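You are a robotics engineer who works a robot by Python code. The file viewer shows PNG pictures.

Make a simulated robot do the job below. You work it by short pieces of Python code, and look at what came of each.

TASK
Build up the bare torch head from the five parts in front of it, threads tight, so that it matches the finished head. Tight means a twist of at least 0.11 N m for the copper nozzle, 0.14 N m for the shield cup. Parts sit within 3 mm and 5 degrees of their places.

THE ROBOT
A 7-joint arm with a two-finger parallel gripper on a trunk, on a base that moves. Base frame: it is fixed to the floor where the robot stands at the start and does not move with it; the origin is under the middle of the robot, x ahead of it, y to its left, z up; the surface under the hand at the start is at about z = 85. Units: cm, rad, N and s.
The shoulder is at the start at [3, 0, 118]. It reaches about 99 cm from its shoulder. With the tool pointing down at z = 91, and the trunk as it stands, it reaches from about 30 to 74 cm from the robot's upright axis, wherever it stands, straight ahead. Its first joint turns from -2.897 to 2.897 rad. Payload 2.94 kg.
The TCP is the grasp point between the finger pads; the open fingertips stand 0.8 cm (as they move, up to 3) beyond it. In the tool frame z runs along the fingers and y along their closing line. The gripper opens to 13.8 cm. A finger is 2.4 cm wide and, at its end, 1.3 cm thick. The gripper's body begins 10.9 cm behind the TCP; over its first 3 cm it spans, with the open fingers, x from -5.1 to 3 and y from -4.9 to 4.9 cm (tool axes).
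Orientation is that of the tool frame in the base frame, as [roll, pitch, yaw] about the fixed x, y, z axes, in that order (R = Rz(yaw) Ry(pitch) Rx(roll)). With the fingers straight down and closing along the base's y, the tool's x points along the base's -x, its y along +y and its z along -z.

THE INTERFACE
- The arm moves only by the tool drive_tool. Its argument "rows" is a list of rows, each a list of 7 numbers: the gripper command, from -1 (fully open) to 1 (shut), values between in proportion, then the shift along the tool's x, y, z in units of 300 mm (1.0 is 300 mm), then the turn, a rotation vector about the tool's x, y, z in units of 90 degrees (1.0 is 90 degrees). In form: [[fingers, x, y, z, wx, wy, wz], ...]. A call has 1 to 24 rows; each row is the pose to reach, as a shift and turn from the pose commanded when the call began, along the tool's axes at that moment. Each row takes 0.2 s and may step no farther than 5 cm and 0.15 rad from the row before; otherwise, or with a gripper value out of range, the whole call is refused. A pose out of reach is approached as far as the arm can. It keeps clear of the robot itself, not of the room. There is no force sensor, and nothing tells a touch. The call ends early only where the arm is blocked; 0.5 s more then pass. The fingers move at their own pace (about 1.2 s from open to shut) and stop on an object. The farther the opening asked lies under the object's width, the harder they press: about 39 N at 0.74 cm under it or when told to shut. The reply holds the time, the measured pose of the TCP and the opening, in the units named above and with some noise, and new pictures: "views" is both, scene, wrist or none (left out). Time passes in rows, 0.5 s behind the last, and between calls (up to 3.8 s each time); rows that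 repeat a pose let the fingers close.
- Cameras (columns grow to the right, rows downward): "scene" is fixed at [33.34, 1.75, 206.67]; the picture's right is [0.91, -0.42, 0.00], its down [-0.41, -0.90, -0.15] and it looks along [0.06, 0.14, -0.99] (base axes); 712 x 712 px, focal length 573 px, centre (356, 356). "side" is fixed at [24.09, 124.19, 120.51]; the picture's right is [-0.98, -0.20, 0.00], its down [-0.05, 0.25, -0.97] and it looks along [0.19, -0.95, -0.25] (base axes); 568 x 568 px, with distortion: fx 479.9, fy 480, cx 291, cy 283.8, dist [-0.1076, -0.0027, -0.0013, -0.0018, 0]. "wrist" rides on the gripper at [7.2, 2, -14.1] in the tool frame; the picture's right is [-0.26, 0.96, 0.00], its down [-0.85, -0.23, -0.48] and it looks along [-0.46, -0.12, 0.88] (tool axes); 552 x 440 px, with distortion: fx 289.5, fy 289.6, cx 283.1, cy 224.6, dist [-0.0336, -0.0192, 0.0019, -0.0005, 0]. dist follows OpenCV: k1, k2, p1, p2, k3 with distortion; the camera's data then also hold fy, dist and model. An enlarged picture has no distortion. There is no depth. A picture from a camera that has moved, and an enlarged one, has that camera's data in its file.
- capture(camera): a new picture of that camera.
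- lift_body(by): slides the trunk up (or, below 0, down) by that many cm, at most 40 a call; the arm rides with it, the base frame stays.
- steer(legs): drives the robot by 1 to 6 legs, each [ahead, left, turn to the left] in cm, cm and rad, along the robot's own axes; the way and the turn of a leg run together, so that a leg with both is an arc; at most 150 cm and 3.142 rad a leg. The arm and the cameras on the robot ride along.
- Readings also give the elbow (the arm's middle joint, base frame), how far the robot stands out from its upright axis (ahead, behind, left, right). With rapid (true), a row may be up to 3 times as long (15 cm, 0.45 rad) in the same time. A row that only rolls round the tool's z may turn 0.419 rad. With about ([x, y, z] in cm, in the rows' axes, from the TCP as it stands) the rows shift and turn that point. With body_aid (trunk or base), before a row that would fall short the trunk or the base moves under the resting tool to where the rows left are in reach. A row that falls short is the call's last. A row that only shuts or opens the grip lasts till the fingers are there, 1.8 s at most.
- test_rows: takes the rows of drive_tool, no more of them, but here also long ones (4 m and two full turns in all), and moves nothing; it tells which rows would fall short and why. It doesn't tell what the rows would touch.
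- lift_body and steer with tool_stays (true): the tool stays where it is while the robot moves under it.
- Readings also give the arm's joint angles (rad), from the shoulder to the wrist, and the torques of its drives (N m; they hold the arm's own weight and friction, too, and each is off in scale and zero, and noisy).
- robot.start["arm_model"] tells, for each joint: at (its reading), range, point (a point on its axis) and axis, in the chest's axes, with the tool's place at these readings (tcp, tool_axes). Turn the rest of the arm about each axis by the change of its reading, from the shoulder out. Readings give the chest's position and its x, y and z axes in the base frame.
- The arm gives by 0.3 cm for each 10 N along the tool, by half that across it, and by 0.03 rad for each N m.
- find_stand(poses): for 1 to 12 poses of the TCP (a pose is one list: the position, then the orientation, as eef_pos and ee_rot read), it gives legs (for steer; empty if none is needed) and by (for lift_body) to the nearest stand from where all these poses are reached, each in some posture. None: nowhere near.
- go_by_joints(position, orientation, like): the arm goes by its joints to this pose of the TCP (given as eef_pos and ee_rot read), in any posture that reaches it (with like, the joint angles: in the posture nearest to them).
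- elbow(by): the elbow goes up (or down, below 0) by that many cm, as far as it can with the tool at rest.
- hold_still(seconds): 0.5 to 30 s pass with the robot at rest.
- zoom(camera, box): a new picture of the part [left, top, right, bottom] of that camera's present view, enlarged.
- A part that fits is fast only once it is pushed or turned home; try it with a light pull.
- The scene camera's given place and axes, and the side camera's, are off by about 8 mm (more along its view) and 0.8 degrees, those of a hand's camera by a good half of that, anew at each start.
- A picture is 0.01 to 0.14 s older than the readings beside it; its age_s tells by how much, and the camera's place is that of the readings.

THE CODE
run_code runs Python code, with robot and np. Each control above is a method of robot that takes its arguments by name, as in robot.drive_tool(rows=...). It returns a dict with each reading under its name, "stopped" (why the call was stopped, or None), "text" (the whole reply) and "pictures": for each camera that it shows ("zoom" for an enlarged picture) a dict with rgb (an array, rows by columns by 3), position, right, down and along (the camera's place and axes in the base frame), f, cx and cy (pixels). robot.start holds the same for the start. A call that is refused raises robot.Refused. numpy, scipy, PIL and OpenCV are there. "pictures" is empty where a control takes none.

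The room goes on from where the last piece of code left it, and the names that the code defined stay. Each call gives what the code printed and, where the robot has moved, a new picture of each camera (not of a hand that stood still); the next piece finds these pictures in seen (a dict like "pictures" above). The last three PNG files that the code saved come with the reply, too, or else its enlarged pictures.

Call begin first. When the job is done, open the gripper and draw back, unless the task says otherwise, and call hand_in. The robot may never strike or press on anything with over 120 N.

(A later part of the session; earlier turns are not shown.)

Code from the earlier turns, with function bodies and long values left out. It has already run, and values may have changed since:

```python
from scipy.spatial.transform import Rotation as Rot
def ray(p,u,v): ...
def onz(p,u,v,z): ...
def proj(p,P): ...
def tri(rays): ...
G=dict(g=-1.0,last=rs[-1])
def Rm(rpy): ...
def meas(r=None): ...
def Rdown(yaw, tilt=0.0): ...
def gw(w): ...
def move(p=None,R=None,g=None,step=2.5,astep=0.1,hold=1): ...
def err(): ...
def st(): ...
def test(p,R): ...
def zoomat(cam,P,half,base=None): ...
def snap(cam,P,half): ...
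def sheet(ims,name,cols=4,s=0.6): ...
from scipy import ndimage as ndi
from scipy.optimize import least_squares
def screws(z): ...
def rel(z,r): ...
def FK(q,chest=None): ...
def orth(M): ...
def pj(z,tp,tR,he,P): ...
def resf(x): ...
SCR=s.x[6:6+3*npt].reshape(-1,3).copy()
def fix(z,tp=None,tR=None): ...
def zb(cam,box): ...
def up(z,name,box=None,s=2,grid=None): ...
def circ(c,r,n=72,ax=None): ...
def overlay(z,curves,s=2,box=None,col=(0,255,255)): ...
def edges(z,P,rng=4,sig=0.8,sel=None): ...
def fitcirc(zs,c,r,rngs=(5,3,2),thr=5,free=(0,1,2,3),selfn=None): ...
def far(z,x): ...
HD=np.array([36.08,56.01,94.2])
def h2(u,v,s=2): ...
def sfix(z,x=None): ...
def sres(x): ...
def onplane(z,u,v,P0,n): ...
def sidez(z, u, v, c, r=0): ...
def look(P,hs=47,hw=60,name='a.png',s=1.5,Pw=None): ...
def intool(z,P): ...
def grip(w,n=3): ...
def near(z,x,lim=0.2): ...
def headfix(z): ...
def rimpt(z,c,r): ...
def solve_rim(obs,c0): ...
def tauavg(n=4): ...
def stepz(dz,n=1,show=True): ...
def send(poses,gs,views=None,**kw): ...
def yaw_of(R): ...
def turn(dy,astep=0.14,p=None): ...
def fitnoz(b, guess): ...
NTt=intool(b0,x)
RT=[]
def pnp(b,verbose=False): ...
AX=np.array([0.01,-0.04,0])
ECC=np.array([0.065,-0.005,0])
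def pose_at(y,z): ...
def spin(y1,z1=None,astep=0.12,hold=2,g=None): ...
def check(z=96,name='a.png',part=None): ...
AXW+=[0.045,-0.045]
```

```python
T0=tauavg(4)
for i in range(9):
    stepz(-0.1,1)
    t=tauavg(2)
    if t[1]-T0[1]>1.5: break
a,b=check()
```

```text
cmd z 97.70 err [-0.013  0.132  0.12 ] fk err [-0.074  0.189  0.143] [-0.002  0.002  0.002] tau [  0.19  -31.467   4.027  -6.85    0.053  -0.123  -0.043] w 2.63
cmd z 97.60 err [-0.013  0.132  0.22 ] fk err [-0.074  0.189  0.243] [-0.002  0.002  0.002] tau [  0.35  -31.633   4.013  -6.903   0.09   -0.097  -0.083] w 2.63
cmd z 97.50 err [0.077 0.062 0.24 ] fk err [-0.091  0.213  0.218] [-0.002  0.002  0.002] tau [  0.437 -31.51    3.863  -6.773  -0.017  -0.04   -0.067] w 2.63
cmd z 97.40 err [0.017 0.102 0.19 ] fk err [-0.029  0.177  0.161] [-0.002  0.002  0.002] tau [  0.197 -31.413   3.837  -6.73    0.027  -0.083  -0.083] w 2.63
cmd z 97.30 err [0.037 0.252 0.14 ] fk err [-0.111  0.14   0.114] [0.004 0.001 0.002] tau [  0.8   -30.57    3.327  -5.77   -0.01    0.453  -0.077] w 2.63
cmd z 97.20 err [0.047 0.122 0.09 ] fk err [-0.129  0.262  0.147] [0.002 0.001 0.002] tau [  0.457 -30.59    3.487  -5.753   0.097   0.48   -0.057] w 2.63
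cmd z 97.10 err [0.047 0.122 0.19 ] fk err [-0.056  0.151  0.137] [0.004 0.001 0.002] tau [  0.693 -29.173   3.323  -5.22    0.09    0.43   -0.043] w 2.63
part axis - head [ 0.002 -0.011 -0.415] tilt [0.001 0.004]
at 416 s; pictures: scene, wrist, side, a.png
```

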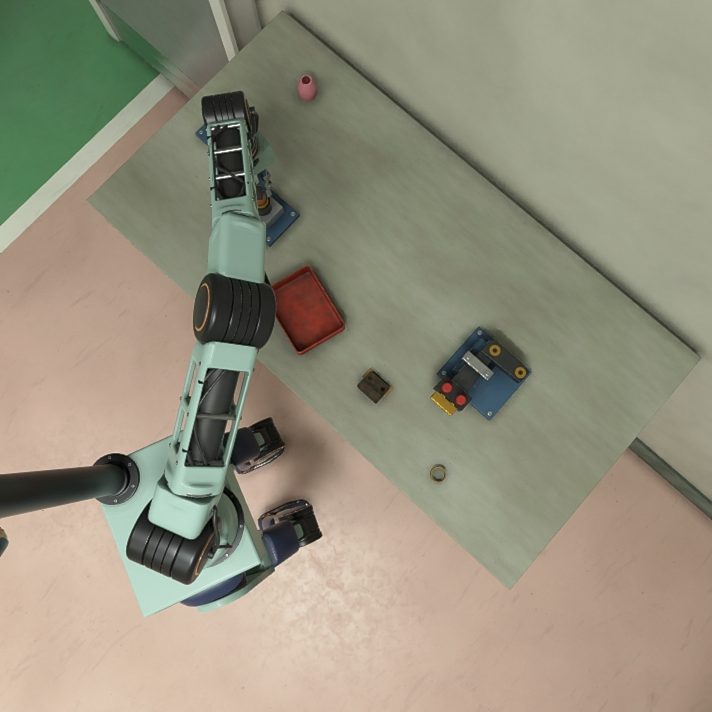

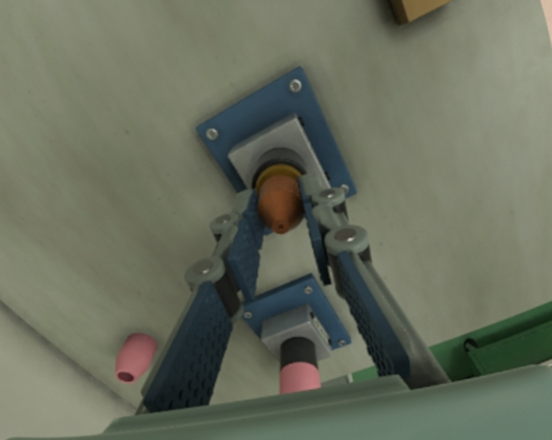

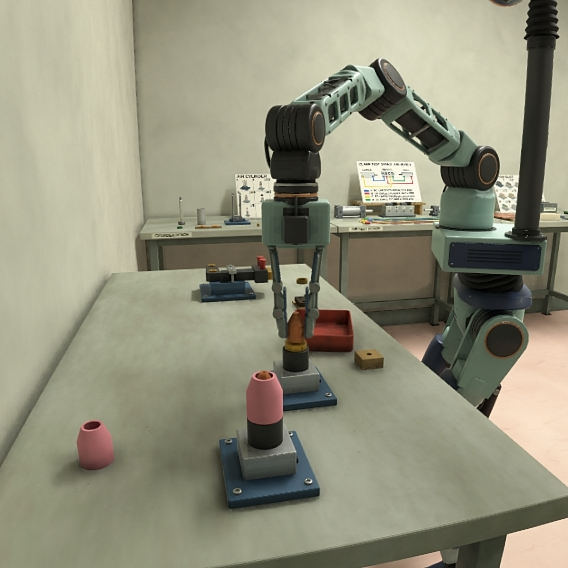

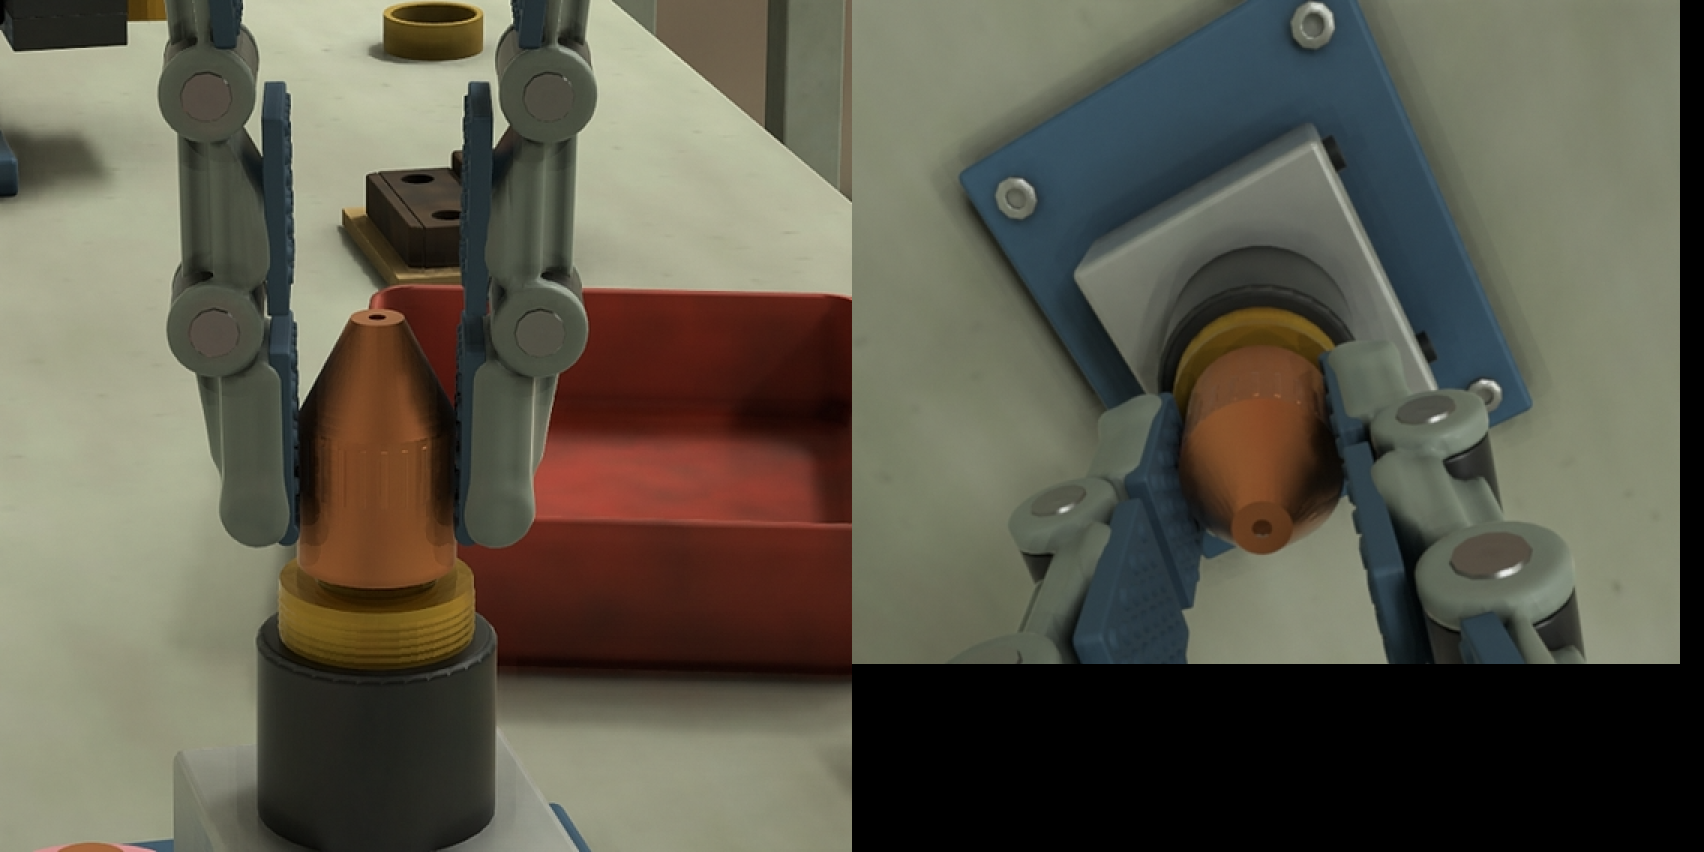

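```python
def footv(a,P0,r,lo=-0.2,hi=0.9):
    # height of the lowest copper/pink pixel on the near side
    zs=np.arange(hi,lo,-0.005);P=rimpt(a,P0,r)
    uv=proj(a,P[None]+np.outer(zs,[0,0,1]));im=a['rgb'].astype(float)
    val=np.stack([np.mean([ndi.map_coordinates(im[...,c],[uv[:,1],uv[:,0]+du],order=1) for du in range(-4,5)],0) for c in range(3)],1)
    return zs,val
def gap(a):
    zs,val=footv(a,np.r_[HD[:2],93.38],1.35,hi=0.45)
    f=(val[:,0]-1.45*val[:,1])
    g_=f[:-6]-f[6:];k=g_.argmax();return zs[k+3]
def status(tag='',n=4):
    t=tauavg(n);e=err();a=sfix(snap('side',[36.08,56.01,96],47))
    print(tag,'yaw %.2f z %.2f'%(G['yaw'],G['p'][2]),'gap %.3f'%gap(a),'err',e[0],e[1],'tau',t,'q7',G['last']['joint angles'][6],'w',G['last']['gripper_width'])
    return a,t
AXW+=[0.0,0.02]
IM=[status()[0]]
for k in range(4):
    spin(G['yaw']-0.5,G['p'][2]-0.008);a,t=status();IM.append(a)
    if abs(t[6]+0.055)>0.15: break
sheet([i['rgb'][150:,100:420] for i in IM],'a.png',cols=5,s=1)
```

```text
yaw 1.75 z 97.10 gap -0.180 err [0.047 0.112 0.19 ] [ 0.004 -0.001  0.002] tau [  0.657 -28.965   3.36   -5.155   0.083   0.427  -0.04 ] q7 -0.433 w 2.63
 yaw 1.25 z 97.09 gap -0.180 err [0.044 0.102 0.188] [-0.001  0.001 -0.   ] tau [  0.217 -28.718   3.25   -5.75    0.075   0.043  -0.08 ] q7 0.038 w 2.63
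 yaw 0.75 z 97.08 gap -0.180 err [0.026 0.097 0.186] [ 0.004  0.002 -0.001] tau [  0.2   -28.535   2.632  -5.69    0.085   0.03   -0.035] q7 0.499 w 2.63
 yaw 0.25 z 97.08 gap -0.180 err [0.018 0.114 0.184] [ 0.002  0.004 -0.005] tau [  0.657 -28.815   1.818  -6.212  -0.043   0.065  -0.022] q7 0.955 w 2.63
 yaw -0.25 z 97.07 gap -0.180 err [0.016 0.126 0.182] [ 0.     0.003 -0.003] tau [  0.557 -28.79    1.693  -6.202   0.053   0.062  -0.04 ] q7 1.405 w 2.63
at 434 s; pictures: scene, wrist, side, a.png
```

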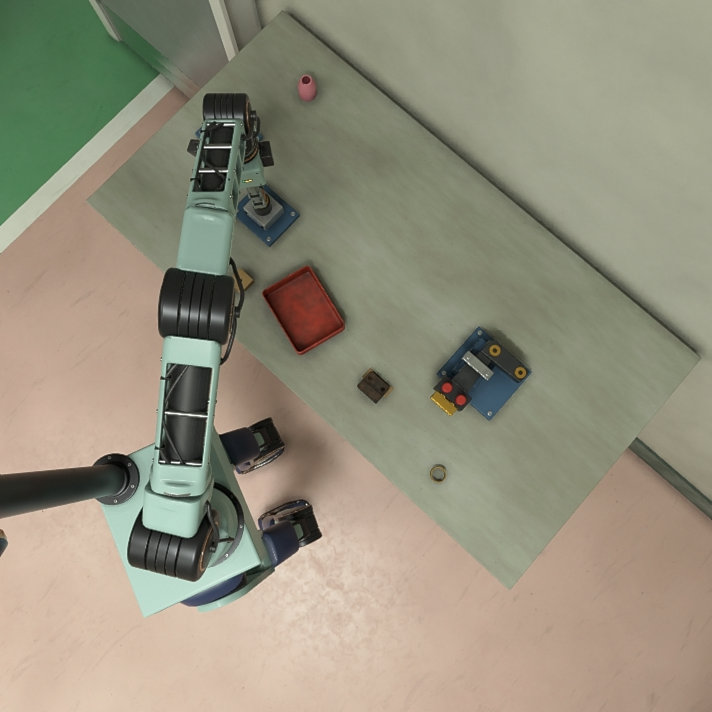

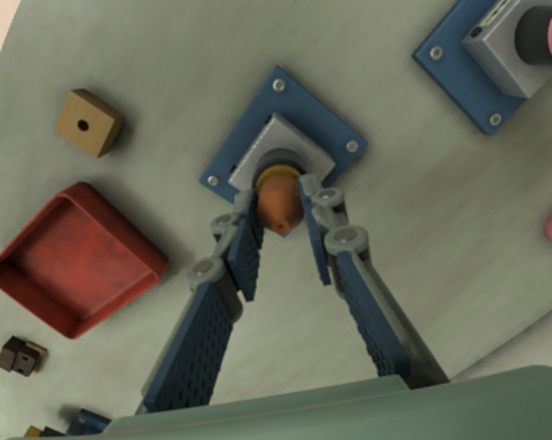

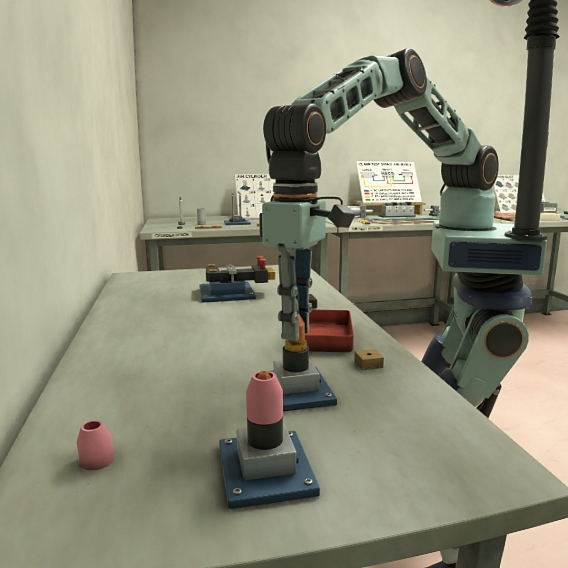

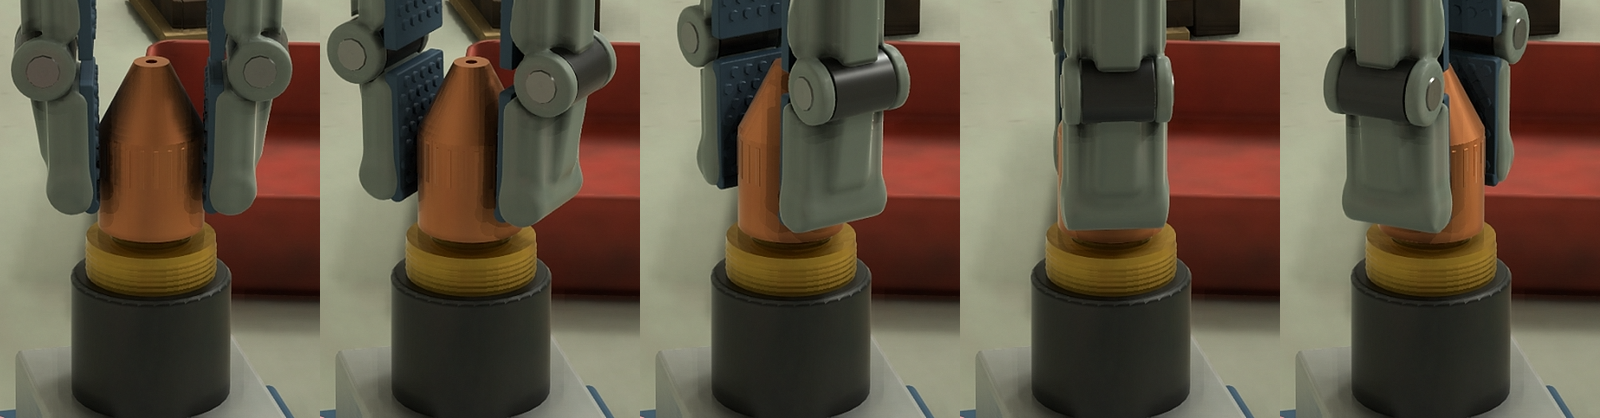

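```python
def gap(a):
    zs,val=footv(a,np.r_[HD[:2],93.38],1.35,lo=-0.1,hi=0.33)
    f=val[:,0];g_=f[:-6]-f[6:];k=g_.argmax();return zs[k+3]
print([round(gap(i),3) for i in IM])
PITCH=0.125
for k in range(3):
    spin(G['yaw']-0.45,G['p'][2]-0.45*PITCH/6.283);a,t=status();IM.append(a)
    if abs(t[6]+0.055)>0.15: break
up(a,'a.png',box=[100,150,420,568],s=2)
```

```text
[np.float64(0.265), np.float64(0.245), np.float64(0.24), np.float64(0.24), np.float64(0.235)]
 yaw -0.70 z 97.06 gap 0.215 err [0.017 0.143 0.241] [ 0.004  0.002 -0.001] tau [  0.605 -28.27    1.307  -5.457   0.035   0.575  -0.033] q7 1.824 w 2.63
 yaw -1.15 z 97.05 gap 0.215 err [0.019 0.152 0.24 ] [ 0.002  0.003 -0.001] tau [  0.497 -28.477   0.897  -5.6     0.033   0.585  -0.058] q7 2.232 w 2.63
 yaw -1.60 z 97.04 gap 0.190 err [0.027 0.16  0.239] [ 0.002  0.004 -0.008] tau [  0.835 -28.425   0.158  -5.603  -0.13    0.568  -0.01 ] q7 2.644 w 2.63
at 446 s; pictures: scene, wrist, side, a.png
```

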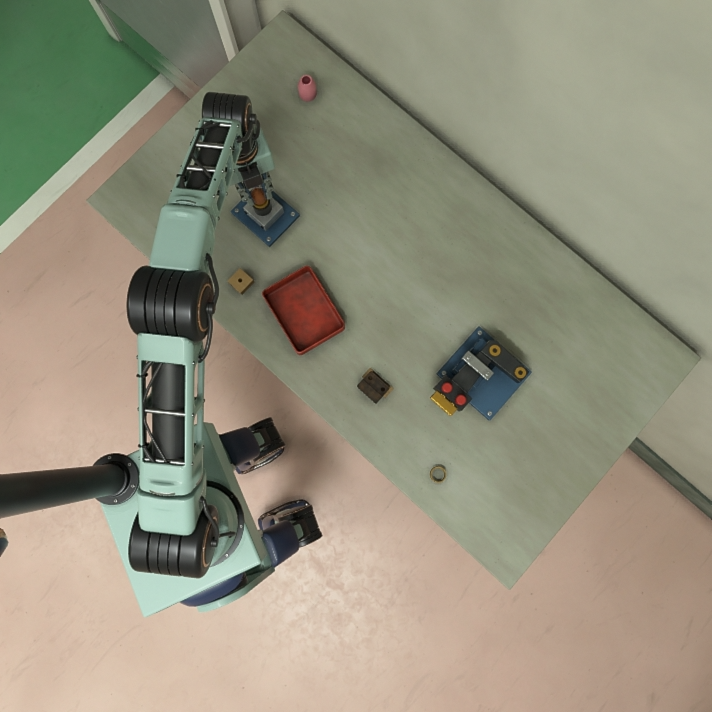

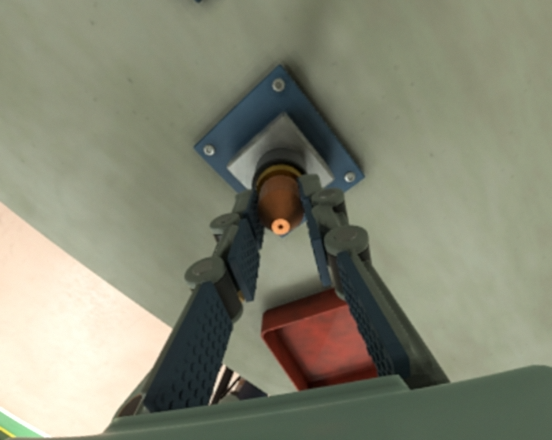

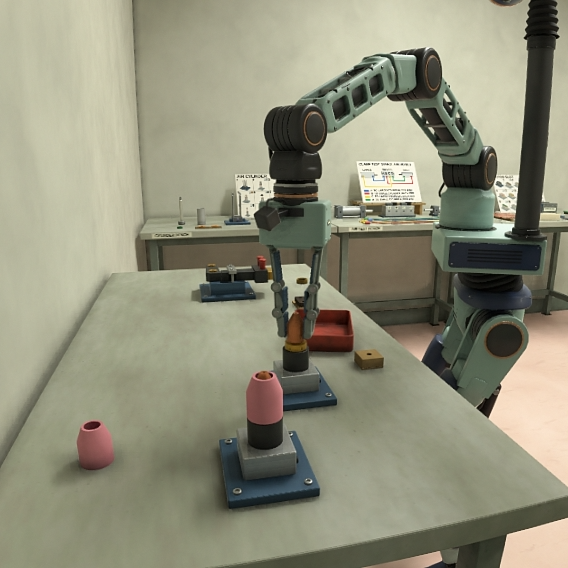

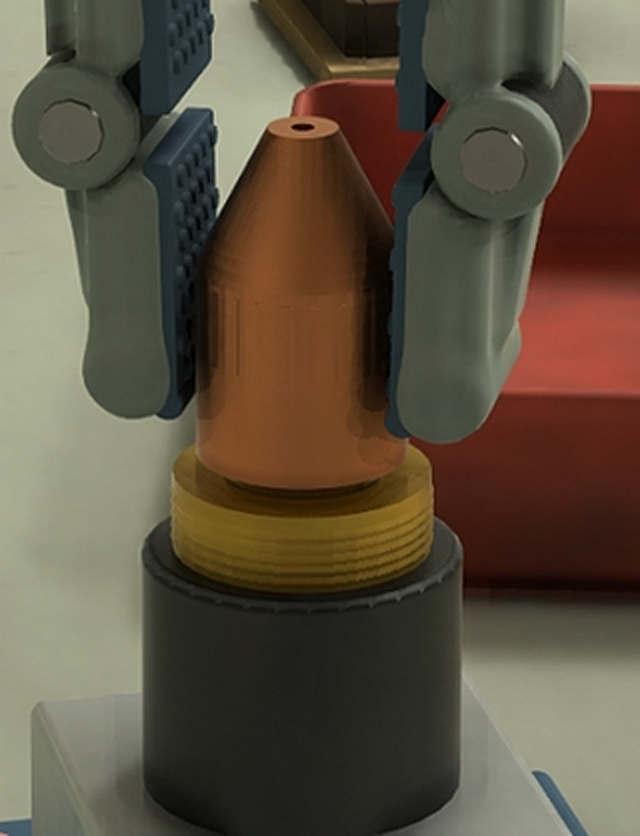

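```python
spin(G['yaw'],G['p'][2]+0.1)
grip(4.2,4)
ECC=np.zeros(3)
spin(3.9,astep=0.14);a,t=status('open')
grip(3.1);grip(1.9,4)
spin(G['yaw'],G['p'][2]-0.05);a,t=status('gripped');IM=[a]
def stroke(yend,da=0.5,lim=0.09,base=-0.05):
    while G['yaw']>yend+1e-6:
        d=min(da,G['yaw']-yend)
        spin(G['yaw']-d,G['p'][2]-d*PITCH/6.283);a,t=status(n=3);IM.append(a)
        if abs(t[6]-base)>lim: print('twist');return True
    return False
stroke(-1.6)
up(IM[-1],'a.png',box=[100,150,420,568],s=2)
```

```text
open yaw 3.90 z 97.14 gap 0.190 err [-0.05   0.145  0.169] [-0.006  0.005 -0.005] tau [  0.135 -30.718   5.598  -4.812   0.072  -0.11   -0.062] q7 -2.456 w 4.14
gripped yaw 3.90 z 97.09 gap 0.210 err [-0.07   0.165  0.209] [-0.006  0.005 -0.005] tau [  1.722 -31.097   4.613  -5.518  -0.497   0.065  -0.083] q7 -2.456 w 2.64
 yaw 3.40 z 97.08 gap 0.265 err [-0.13   0.185  0.189] [-0.003  0.008 -0.001] tau [  1.603 -29.28    3.873  -5.047  -0.423   0.117  -0.007] q7 -1.984 w 2.64
 yaw 2.90 z 97.07 gap 0.265 err [-0.15   0.225  0.189] [-0.001  0.    -0.002] tau [  1.553 -30.697   3.697  -5.957  -0.557   0.147  -0.023] q7 -1.503 w 2.64
 yaw 2.40 z 97.06 gap 0.165 err [-0.09   0.175  0.219] [ 0.007  0.004 -0.   ] tau [  1.953 -29.93    3.203  -5.75   -0.417   0.647  -0.03 ] q7 -1.038 w 2.64
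 yaw 1.90 z 97.05 gap 0.165 err [-0.05   0.205  0.219] [0.002 0.004 0.002] tau [  2.05  -31.413   2.933  -6.063  -0.507   0.42    0.003] q7 -0.567 w 2.64
 yaw 1.40 z 97.04 gap 0.160 err [0.08  0.295 0.149] [0.002 0.002 0.001] tau [  1.33  -30.267   2.81   -5.63   -0.07    0.87   -0.01 ] q7 -0.105 w 2.64
 yaw 0.90 z 97.03 gap 0.160 err [0.12  0.285 0.149] [ 0.002  0.002 -0.002] tau [  0.87  -28.557   2.19   -5.55   -0.127   0.543  -0.063] q7 0.365 w 2.64
 yaw 0.40 z 97.02 gap 0.140 err [0.18  0.195 0.168] [ 0.003  0.001 -0.002] tau [  1.587 -29.297   1.69   -5.84   -0.293   0.52   -0.023] q7 0.822 w 2.64
 yaw -0.10 z 97.01 gap 0.135 err [0.18  0.145 0.178] [ 0.002  0.002 -0.005] tau [  0.94  -30.083   1.53   -6.323  -0.107   0.543  -0.04 ] q7 1.279 w 2.64
 yaw -0.60 z 97.00 gap 0.130 err [0.12  0.135 0.198] [ 0.001 -0.001  0.002] tau [  0.727 -29.077   1.46   -6.277  -0.09    0.03   -0.07 ] q7 1.74 w 2.64
 yaw -1.10 z 96.99 gap 0.110 err [0.09  0.105 0.198] [ 0.001  0.001 -0.003] tau [  0.443 -29.093   1.063  -6.57    0.023  -0.07   -0.027] q7 2.197 w 2.64
 yaw -1.60 z 96.98 gap 0.110 err [0.    0.035 0.118] [-0.    -0.001 -0.001] tau [  0.36  -29.503   0.56   -6.617   0.007  -0.067   0.013] q7 2.648 w 2.64
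at 504 s; pictures: scene, wrist, side, a.png
```

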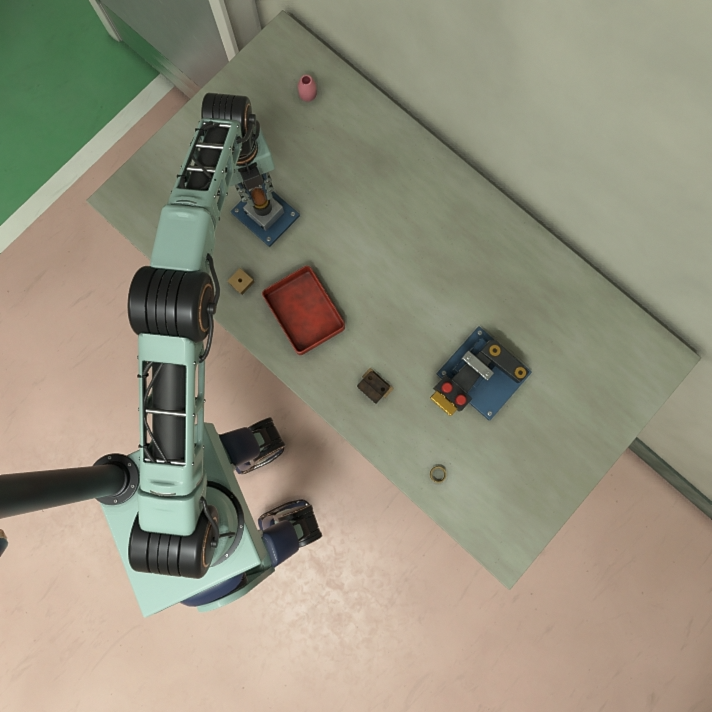

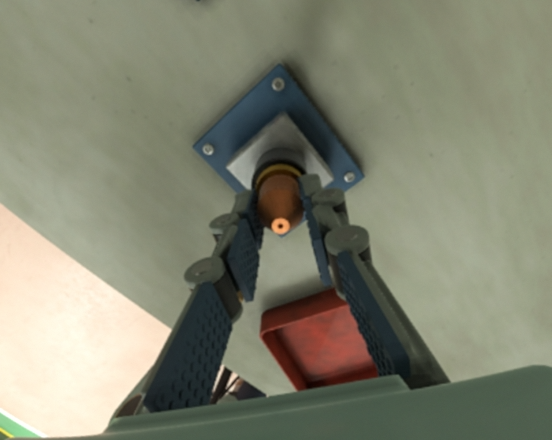

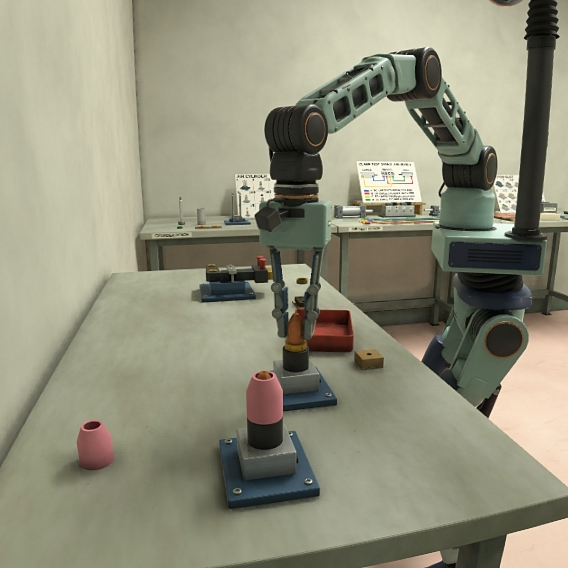

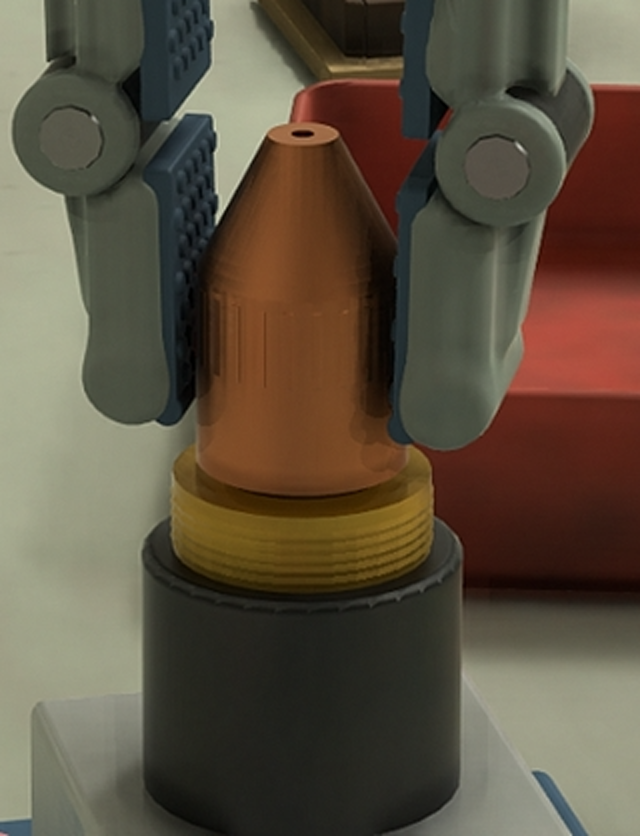

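```python
PITCH=0.1
def regrip(y=2.6,wo=4.2,wc=1.9,wn=3.1):
    spin(G['yaw'],G['p'][2]+0.06)
    grip(wo,4)
    spin(y,astep=0.14);a,t=status('open')
    grip(wn);grip(wc,4)
    spin(G['yaw'],G['p'][2]-0.06);a,t=status('gripped');return t
regrip();IM=[]
hit=stroke(-1.6,da=0.4)
up(IM[-1],'a.png',box=[100,150,420,568],s=2)
```

```text
open yaw 2.60 z 97.04 gap 0.110 err [0.06  0.095 0.158] [-0.002  0.002 -0.004] tau [  0.235 -30.932   4.555  -5.945   0.058  -0.117  -0.035] q7 -1.222 w 4.18
gripped yaw 2.60 z 96.98 gap 0.110 err [0.07  0.105 0.218] [ 0.     0.001 -0.004] tau [  0.29  -28.575   4.125  -4.277   0.198   0.38   -0.082] q7 -1.22 w 2.7
 yaw 2.20 z 96.98 gap 0.110 err [0.05  0.085 0.215] [-0.     0.002 -0.006] tau [  0.027 -28.8     4.147  -5.093   0.153   0.003  -0.003] q7 -0.84 w 2.7
 yaw 1.80 z 96.97 gap 0.110 err [0.03  0.075 0.221] [ 0.001 -0.    -0.002] tau [ -0.177 -28.517   3.82   -5.193   0.24   -0.073   0.003] q7 -0.471 w 2.7
 yaw 1.40 z 96.96 gap 0.105 err [0.07  0.055 0.197] [0.001 0.001 0.003] tau [  0.243 -28.893   3.51   -5.683   0.147   0.007  -0.053] q7 -0.105 w 2.7
 yaw 1.00 z 96.96 gap 0.085 err [0.04  0.075 0.204] [-0.002  0.002 -0.   ] tau [  0.337 -29.123   2.95   -5.883   0.1    -0.08   -0.033] q7 0.264 w 2.7
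 yaw 0.60 z 96.95 gap 0.315 err [0.02  0.095 0.2  ] [ 0.     0.003 -0.003] tau [  0.353 -28.923   2.663  -6.01    0.047   0.097  -0.03 ] q7 0.646 w 2.7
 yaw 0.20 z 96.94 gap 0.265 err [0.    0.115 0.156] [-0.001  0.003  0.001] tau [  1.553 -29.253   1.417  -6.543  -0.417   0.053  -0.11 ] q7 1.002 w 2.7
 yaw -0.20 z 96.94 gap 0.265 err [0.01  0.135 0.163] [-0.001  0.006 -0.001] tau [  1.8   -28.663   0.477  -6.637  -0.517   0.05   -0.04 ] q7 1.367 w 2.7
 yaw -0.60 z 96.93 gap 0.055 err [0.02  0.155 0.159] [0.004 0.005 0.003] tau [  2.193 -28.613   0.107  -5.873  -0.553   0.547  -0.043] q7 1.724 w 2.7
 yaw -1.00 z 96.92 gap 0.055 err [-0.04   0.175  0.126] [ 0.004  0.002 -0.002] tau [  1.59  -28.907   0.087  -5.8    -0.56    0.473  -0.02 ] q7 2.108 w 2.7
 yaw -1.40 z 96.92 gap 0.055 err [0.    0.175 0.122] [0.005 0.005 0.   ] tau [  2.23  -28.653  -0.533  -5.967  -0.693   0.42   -0.01 ] q7 2.466 w 2.7
 yaw -1.60 z 96.91 gap 0.050 err [0.01  0.185 0.125] [ 0.002  0.004 -0.002] tau [  1.633 -28.997  -0.407  -6.26   -0.457   0.433  -0.03 ] q7 2.649 w 2.7
at 557 s; pictures: scene, wrist, side, a.png
```

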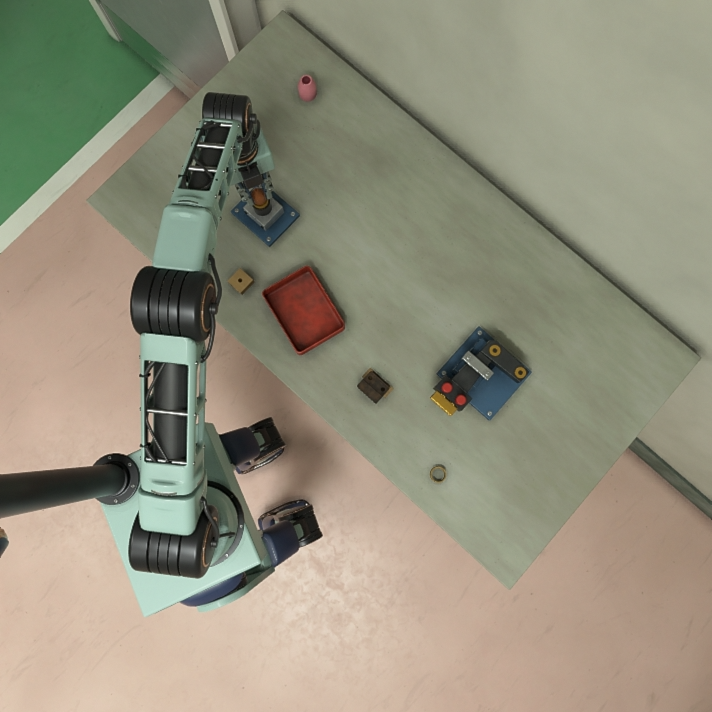

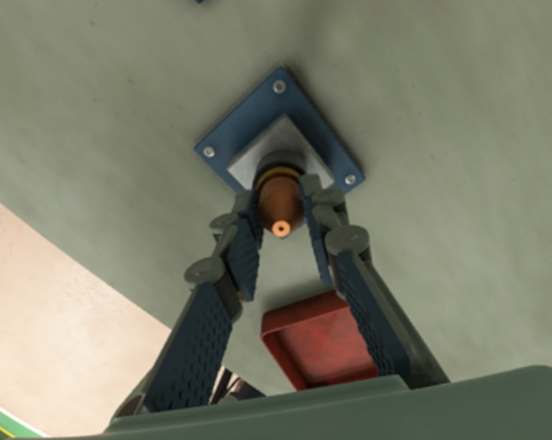

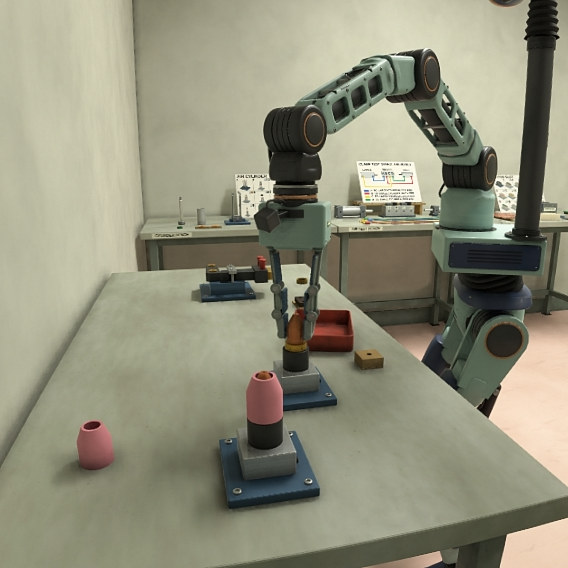

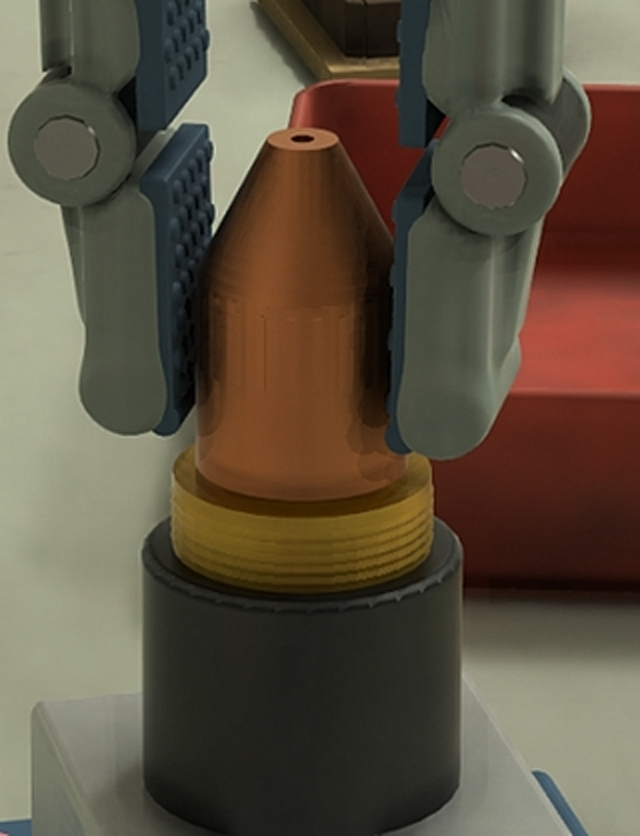

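```python
regrip(wc=2.48);IM=[]
hit=stroke(-1.6,da=0.2,lim=0.1,base=-0.035)
up(IM[-1],'a.png',box=[100,150,420,568],s=2)
```

```text
open yaw 2.60 z 96.97 gap 0.050 err [-0.01   0.195  0.165] [-0.004  0.    -0.004] tau [  0.198 -30.905   4.747  -5.75    0.062  -0.107  -0.048] q7 -1.211 w 4.19
gripped yaw 2.60 z 96.91 gap 0.240 err [-0.02   0.275  0.255] [-0.001 -0.002 -0.003] tau [  0.275 -28.505   4.18   -4.422   0.232   0.432  -0.043] q7 -1.21 w 2.69
 yaw 2.40 z 96.91 gap 0.050 err [-0.02   0.295  0.228] [-0.001 -0.002 -0.006] tau [  0.197 -28.723   4.147  -5.22    0.067   0.023  -0.08 ] q7 -1.025 w 2.69
 yaw 2.20 z 96.91 gap 0.050 err [-0.01   0.295  0.221] [-0.005  0.001 -0.002] tau [ -0.02  -30.697   4.443  -5.867   0.17    0.077  -0.093] q7 -0.845 w 2.69
 yaw 2.00 z 96.91 gap 0.030 err [0.    0.265 0.225] [-0.002  0.001 -0.002] tau [  0.08  -30.873   4.19   -6.34    0.057  -0.083  -0.083] q7 -0.658 w 2.65
 yaw 1.80 z 96.90 gap 0.030 err [0.    0.275 0.218] [-0.003  0.001 -0.004] tau [  0.317 -31.063   4.173  -6.46    0.09   -0.15   -0.087] q7 -0.469 w 2.6
 yaw 1.60 z 96.90 gap 0.030 err [0.    0.265 0.221] [-0.003  0.005 -0.002] tau [  0.357 -30.98    3.58   -6.51    0.003  -0.09   -0.087] q7 -0.286 w 2.6
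 yaw 1.40 z 96.90 gap 0.030 err [0.08  0.095 0.194] [-0.001  0.004 -0.004] tau [  0.037 -31.18    3.563  -6.853   0.037  -0.093  -0.067] q7 -0.103 w 2.6
 yaw 1.20 z 96.89 gap 0.030 err [0.08  0.095 0.197] [ 0.     0.004 -0.003] tau [  0.343 -31.343   3.627  -6.987   0.053  -0.11   -0.1  ] q7 0.091 w 2.6
 yaw 1.00 z 96.89 gap 0.030 err [0.08  0.095 0.201] [ 0.001  0.003 -0.001] tau [  0.303 -31.273   3.493  -6.993   0.083  -0.113  -0.043] q7 0.276 w 2.6
 yaw 0.80 z 96.89 gap 0.270 err [0.07  0.095 0.194] [0.    0.003 0.001] tau [  0.303 -31.103   3.137  -6.917   0.033  -0.083  -0.12 ] q7 0.454 w 2.6
 yaw 0.60 z 96.88 gap 0.215 err [0.06  0.085 0.197] [ 0.001  0.005 -0.003] tau [  0.537 -30.953   2.84   -7.07   -0.003  -0.013  -0.087] q7 0.639 w 2.65
 yaw 0.40 z 96.88 gap 0.270 err [0.04  0.095 0.2  ] [-0.001 -0.001  0.004] tau [  1.707 -31.227   1.657  -7.66   -0.487  -0.057  -0.047] q7 0.82 w 2.65
 yaw 0.20 z 96.88 gap 0.295 err [0.06  0.095 0.203] [ 0.002  0.005 -0.002] tau [  1.527 -31.747   1.417  -7.393  -0.483  -0.063  -0.05 ] q7 1.004 w 2.65
 yaw 0.00 z 96.87 gap 0.290 err [0.06  0.105 0.197] [ 0.005  0.004 -0.002] tau [  1.91  -31.443   0.943  -7.61   -0.577   0.003  -0.027] q7 1.183 w 2.65
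 yaw -0.20 z 96.87 gap 0.240 err [0.06  0.105 0.2  ] [0.005 0.003 0.003] tau [  1.61  -31.353   0.997  -7.62   -0.497  -0.057  -0.053] q7 1.361 w 2.65
 yaw -0.40 z 96.87 gap 0.215 err [0.07  0.105 0.203] [0.001 0.003 0.   ] tau [  1.873 -31.177   0.737  -6.877  -0.513   0.437  -0.05 ] q7 1.557 w 2.59
 yaw -0.60 z 96.86 gap -0.000 err [0.08  0.105 0.206] [0.004 0.001 0.001] tau [  1.033 -31.393   1.327  -6.78   -0.14    0.407  -0.047] q7 1.738 w 2.59
 yaw -0.80 z 96.86 gap -0.000 err [0.1   0.105 0.219] [0.002 0.003 0.002] tau [  0.29  -31.21    1.297  -7.54    0.013  -0.103  -0.113] q7 1.916 w 2.59
 yaw -1.00 z 96.86 gap -0.000 err [0.08  0.115 0.222] [-0.004  0.001  0.001] tau [  0.583 -31.427   1.01   -7.663  -0.057  -0.117  -0.07 ] q7 2.101 w 2.59
 yaw -1.20 z 96.85 gap -0.020 err [0.08  0.115 0.226] [-0.005  0.001  0.002] tau [  0.21  -31.38    1.18   -7.777   0.033  -0.123  -0.073] q7 2.281 w 2.59
 yaw -1.40 z 96.85 gap -0.020 err [0.08  0.105 0.229] [-0.002  0.001 -0.003] tau [  0.29  -31.637   1.113  -7.897   0.063  -0.137  -0.09 ] q7 2.463 w 2.59
 yaw -1.60 z 96.85 gap -0.025 err [0.09  0.105 0.222] [-0.002  0.003 -0.003] tau [  0.493 -31.513   0.363  -7.99   -0.027  -0.133  -0.053] q7 2.646 w 2.59
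at 635 s; pictures: scene, wrist, side, a.png
```

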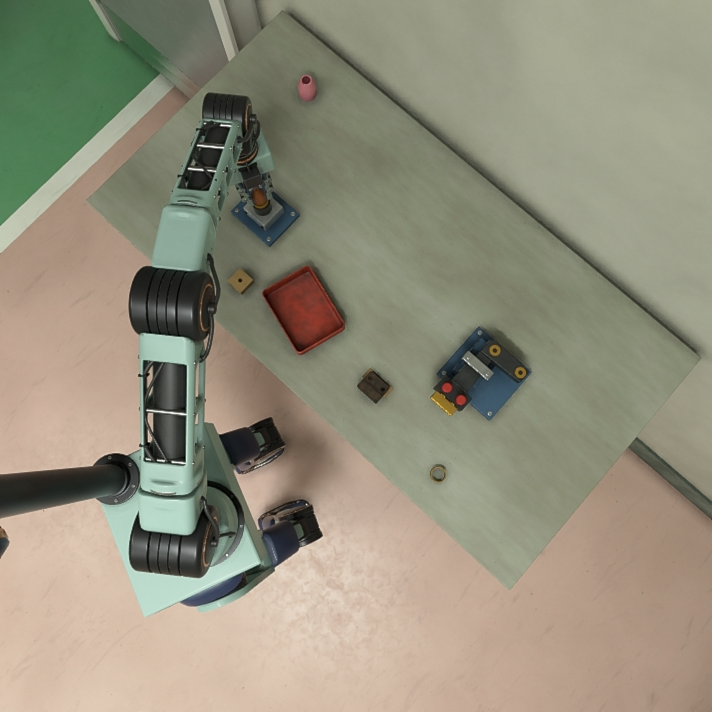

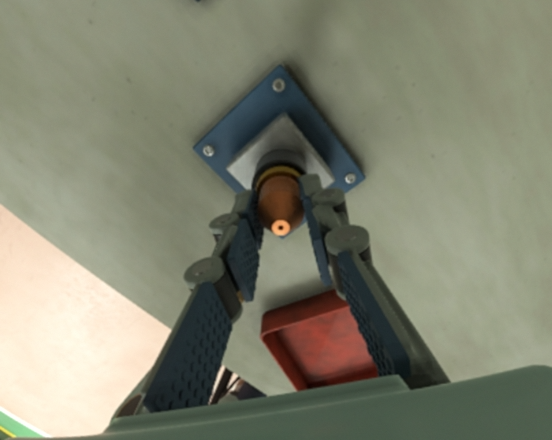

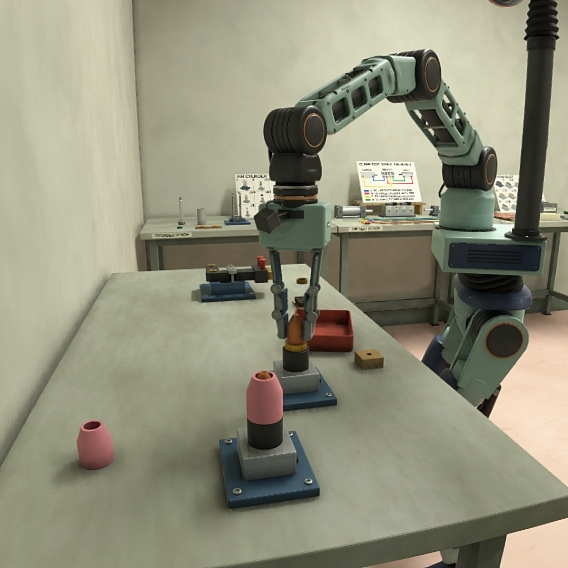

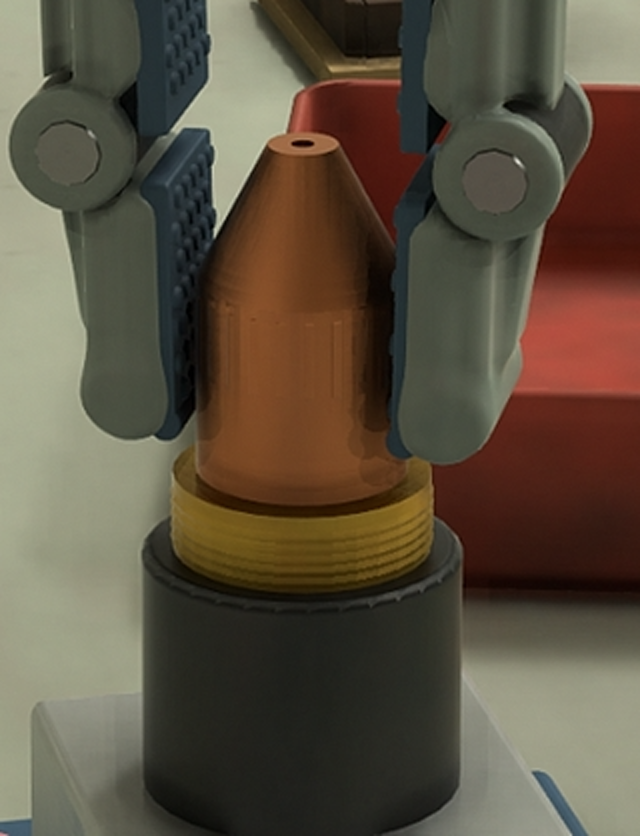

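```python
print('tip z',sidez(IM[-1],100+h2(302,143)[0],150+h2(302,143)[1],HD))
regrip(y=2.4,wc=2.42);IM=[]
hit=stroke(-1.6,da=0.15,lim=0.1,base=-0.06)
up(IM[-1],'a.png',box=[100,150,420,568],s=2)
```

```text
tip z [36.073 56.009 97.665]
open yaw 2.40 z 96.91 gap -0.025 err [0.02  0.115 0.262] [-0.    -0.001 -0.001] tau [  0.35  -30.9     4.66   -5.885   0.062  -0.112  -0.045] q7 -1.026 w 4.19
gripped yaw 2.40 z 96.85 gap -0.025 err [0.04  0.135 0.322] [-0.    -0.001 -0.001] tau [  0.195 -30.95    4.433  -5.975   0.098  -0.092  -0.053] q7 -1.026 w 2.7
 yaw 2.25 z 96.85 gap -0.025 err [0.03  0.125 0.314] [0.001 0.    0.006] tau [  0.09  -28.41    4.057  -4.503   0.297   0.373  -0.03 ] q7 -0.89 w 2.7
 yaw 2.10 z 96.84 gap -0.025 err [0.03  0.125 0.307] [-0.001 -0.001 -0.006] tau [  0.273 -29.903   4.193  -4.877   0.24    0.5    -0.03 ] q7 -0.742 w 2.7
 yaw 1.95 z 96.84 gap -0.025 err [0.03  0.115 0.309] [ 0.002  0.001 -0.001] tau [  0.313 -28.777   3.84   -5.487   0.093  -0.007  -0.087] q7 -0.606 w 2.7
 yaw 1.80 z 96.84 gap -0.025 err [0.03  0.115 0.302] [ 0.    -0.001 -0.002] tau [  0.17  -30.8     4.06   -6.15    0.053  -0.037  -0.1  ] q7 -0.469 w 2.7
 yaw 1.65 z 96.84 gap -0.025 err [0.02  0.115 0.304] [-0.     0.002 -0.005] tau [  0.407 -30.95    3.713  -6.643   0.047  -0.09   -0.1  ] q7 -0.328 w 2.7
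 yaw 1.50 z 96.83 gap -0.025 err [0.02  0.115 0.306] [ 0.001  0.001 -0.001] tau [  0.343 -31.143   3.873  -6.817   0.007  -0.087  -0.077] q7 -0.192 w 2.7
 yaw 1.35 z 96.83 gap -0.030 err [0.01  0.115 0.309] [-0.    -0.001 -0.002] tau [  0.39  -31.19    3.757  -6.833   0.053  -0.123  -0.063] q7 -0.052 w 2.7
 yaw 1.20 z 96.83 gap -0.030 err [0.    0.115 0.301] [0.002 0.001 0.003] tau [  0.36  -30.923   3.307  -7.027   0.027  -0.11   -0.053] q7 0.08 w 2.7
 yaw 1.05 z 96.83 gap -0.045 err [0.    0.125 0.303] [-0.    -0.001  0.005] tau [  0.347 -30.973   3.523  -6.783   0.087  -0.113  -0.05 ] q7 0.232 w 2.7
 yaw 0.90 z 96.82 gap -0.050 err [-0.01   0.125  0.306] [ 0.002 -0.002  0.006] tau [  0.307 -31.257   3.53   -7.07    0.123  -0.14    0.02 ] q7 0.368 w 2.7
 yaw 0.75 z 96.82 gap 0.315 err [-0.02   0.255  0.088] [ 0.002  0.003 -0.   ] tau [  1.657 -31.657   2.34   -7.473  -0.517  -0.08   -0.06 ] q7 0.508 w 2.7
 yaw 0.60 z 96.82 gap 0.215 err [0.    0.275 0.091] [0.002 0.    0.001] tau [  0.573 -31.227   2.7    -7.283  -0.143  -0.077  -0.04 ] q7 0.648 w 2.62
 yaw 0.45 z 96.82 gap 0.245 err [0.01  0.295 0.093] [-0.003  0.003  0.004] tau [  0.333 -31.21    2.797  -6.783   0.18    0.037   0.023] q7 0.778 w 2.62
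 yaw 0.30 z 96.81 gap 0.270 err [-0.01   0.285  0.095] [-0.001  0.002  0.003] tau [  0.593 -31.48    2.343  -7.703  -0.047  -0.177   0.   ] q7 0.916 w 2.69
 yaw 0.15 z 96.81 gap 0.290 err [-0.02   0.275  0.098] [0.004 0.004 0.004] tau [  1.093 -30.62    1.763  -6.67   -0.203   0.357  -0.01 ] q7 1.051 w 2.69
 yaw 0.00 z 96.81 gap 0.270 err [0.03  0.285 0.08 ] [0.002 0.003 0.002] tau [  1.433 -30.71    1.603  -6.6    -0.237   0.39   -0.06 ] q7 1.187 w 2.63
 yaw -0.15 z 96.81 gap 0.220 err [0.    0.305 0.083] [-0.002  0.006 -0.001] tau [  1.317 -30.75    1.41   -6.623  -0.13    0.397   0.067] q7 1.321 w 2.67
twist
at 701 s; pictures: scene, wrist, side, a.png
```

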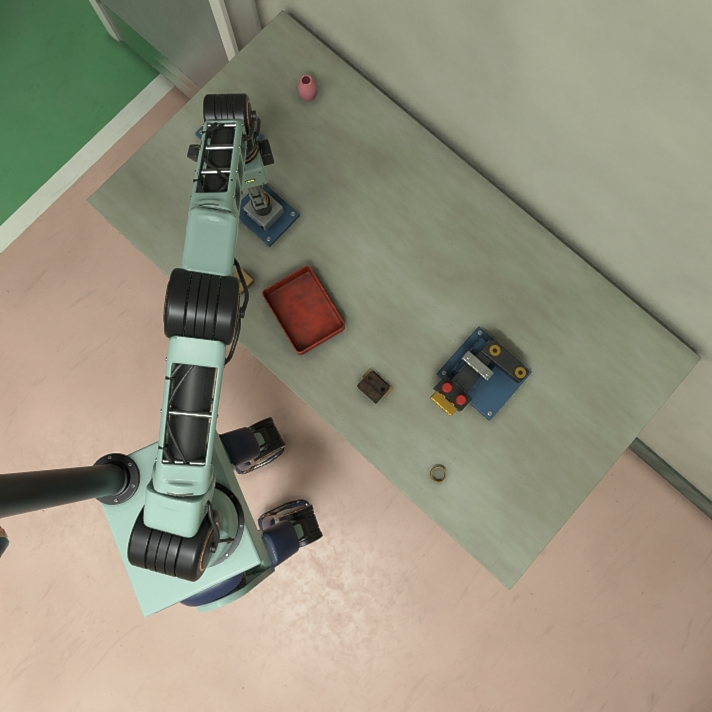

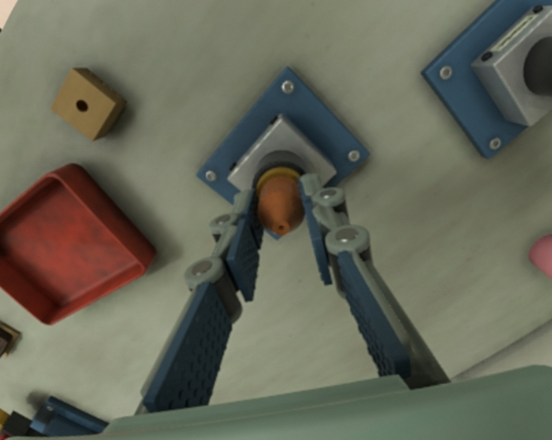

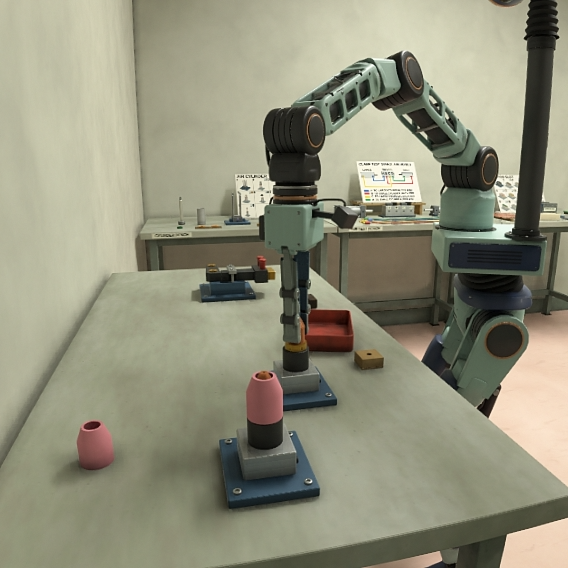

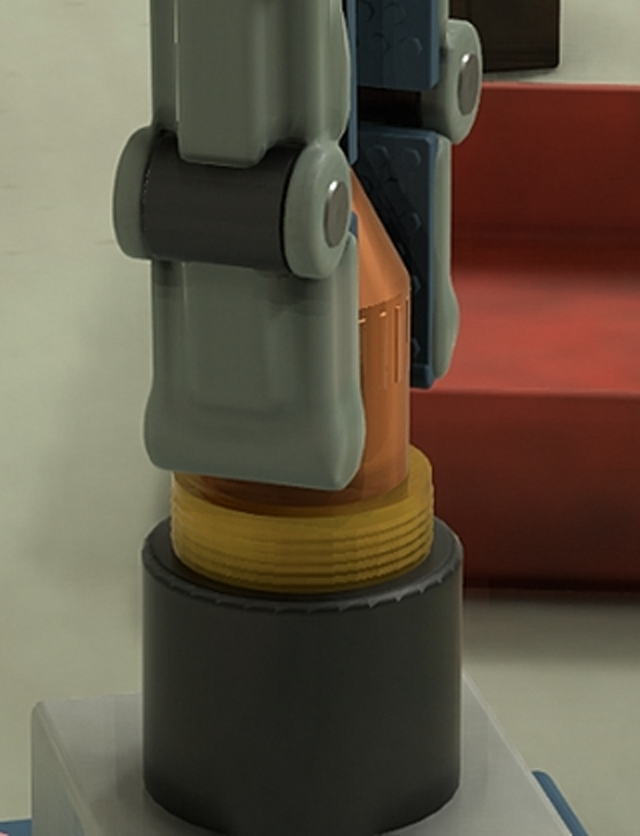

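```python
def tw(n=14):
    T=np.array([robot.hold_still(seconds=0.5)['joint torques'] for i in range(n)]);G['last']=robot.hold_still(seconds=0.5)
    return T[:,6].mean(),T[:,6].std()/np.sqrt(n)
def knurl(): return fix(snap('wrist',np.r_[HD[:2],95.8],47))
K=[knurl()];print('now',tw())
for k in range(4):
    spin(G['yaw']-0.1);m=tw();K.append(knurl());print('yaw %.2f'%G['yaw'],'tau7 %.3f +- %.3f'%m,G['last']['joint angles'][6],G['last']['gripper_width'],err()[1])
    if m[0]>0.16: break
sheet([k['rgb'][20:250,100:450] for k in K],'a.png',cols=3,s=1.6)
```

```text
now (np.float64(0.07428571428571429), np.float64(0.008789736925452258))
yaw -0.25 tau7 0.064 +- 0.005 1.412 2.67 [0.001 0.003 0.004]
yaw -0.35 tau7 -0.068 +- 0.011 1.508 2.67 [ 0.001  0.006 -0.004]
yaw -0.45 tau7 -0.061 +- 0.009 1.602 2.67 [ 0.001  0.001 -0.003]
yaw -0.55 tau7 -0.033 +- 0.009 1.691 2.61 [-0.001  0.    -0.007]
at 744 s; pictures: scene, wrist, side, a.png
```

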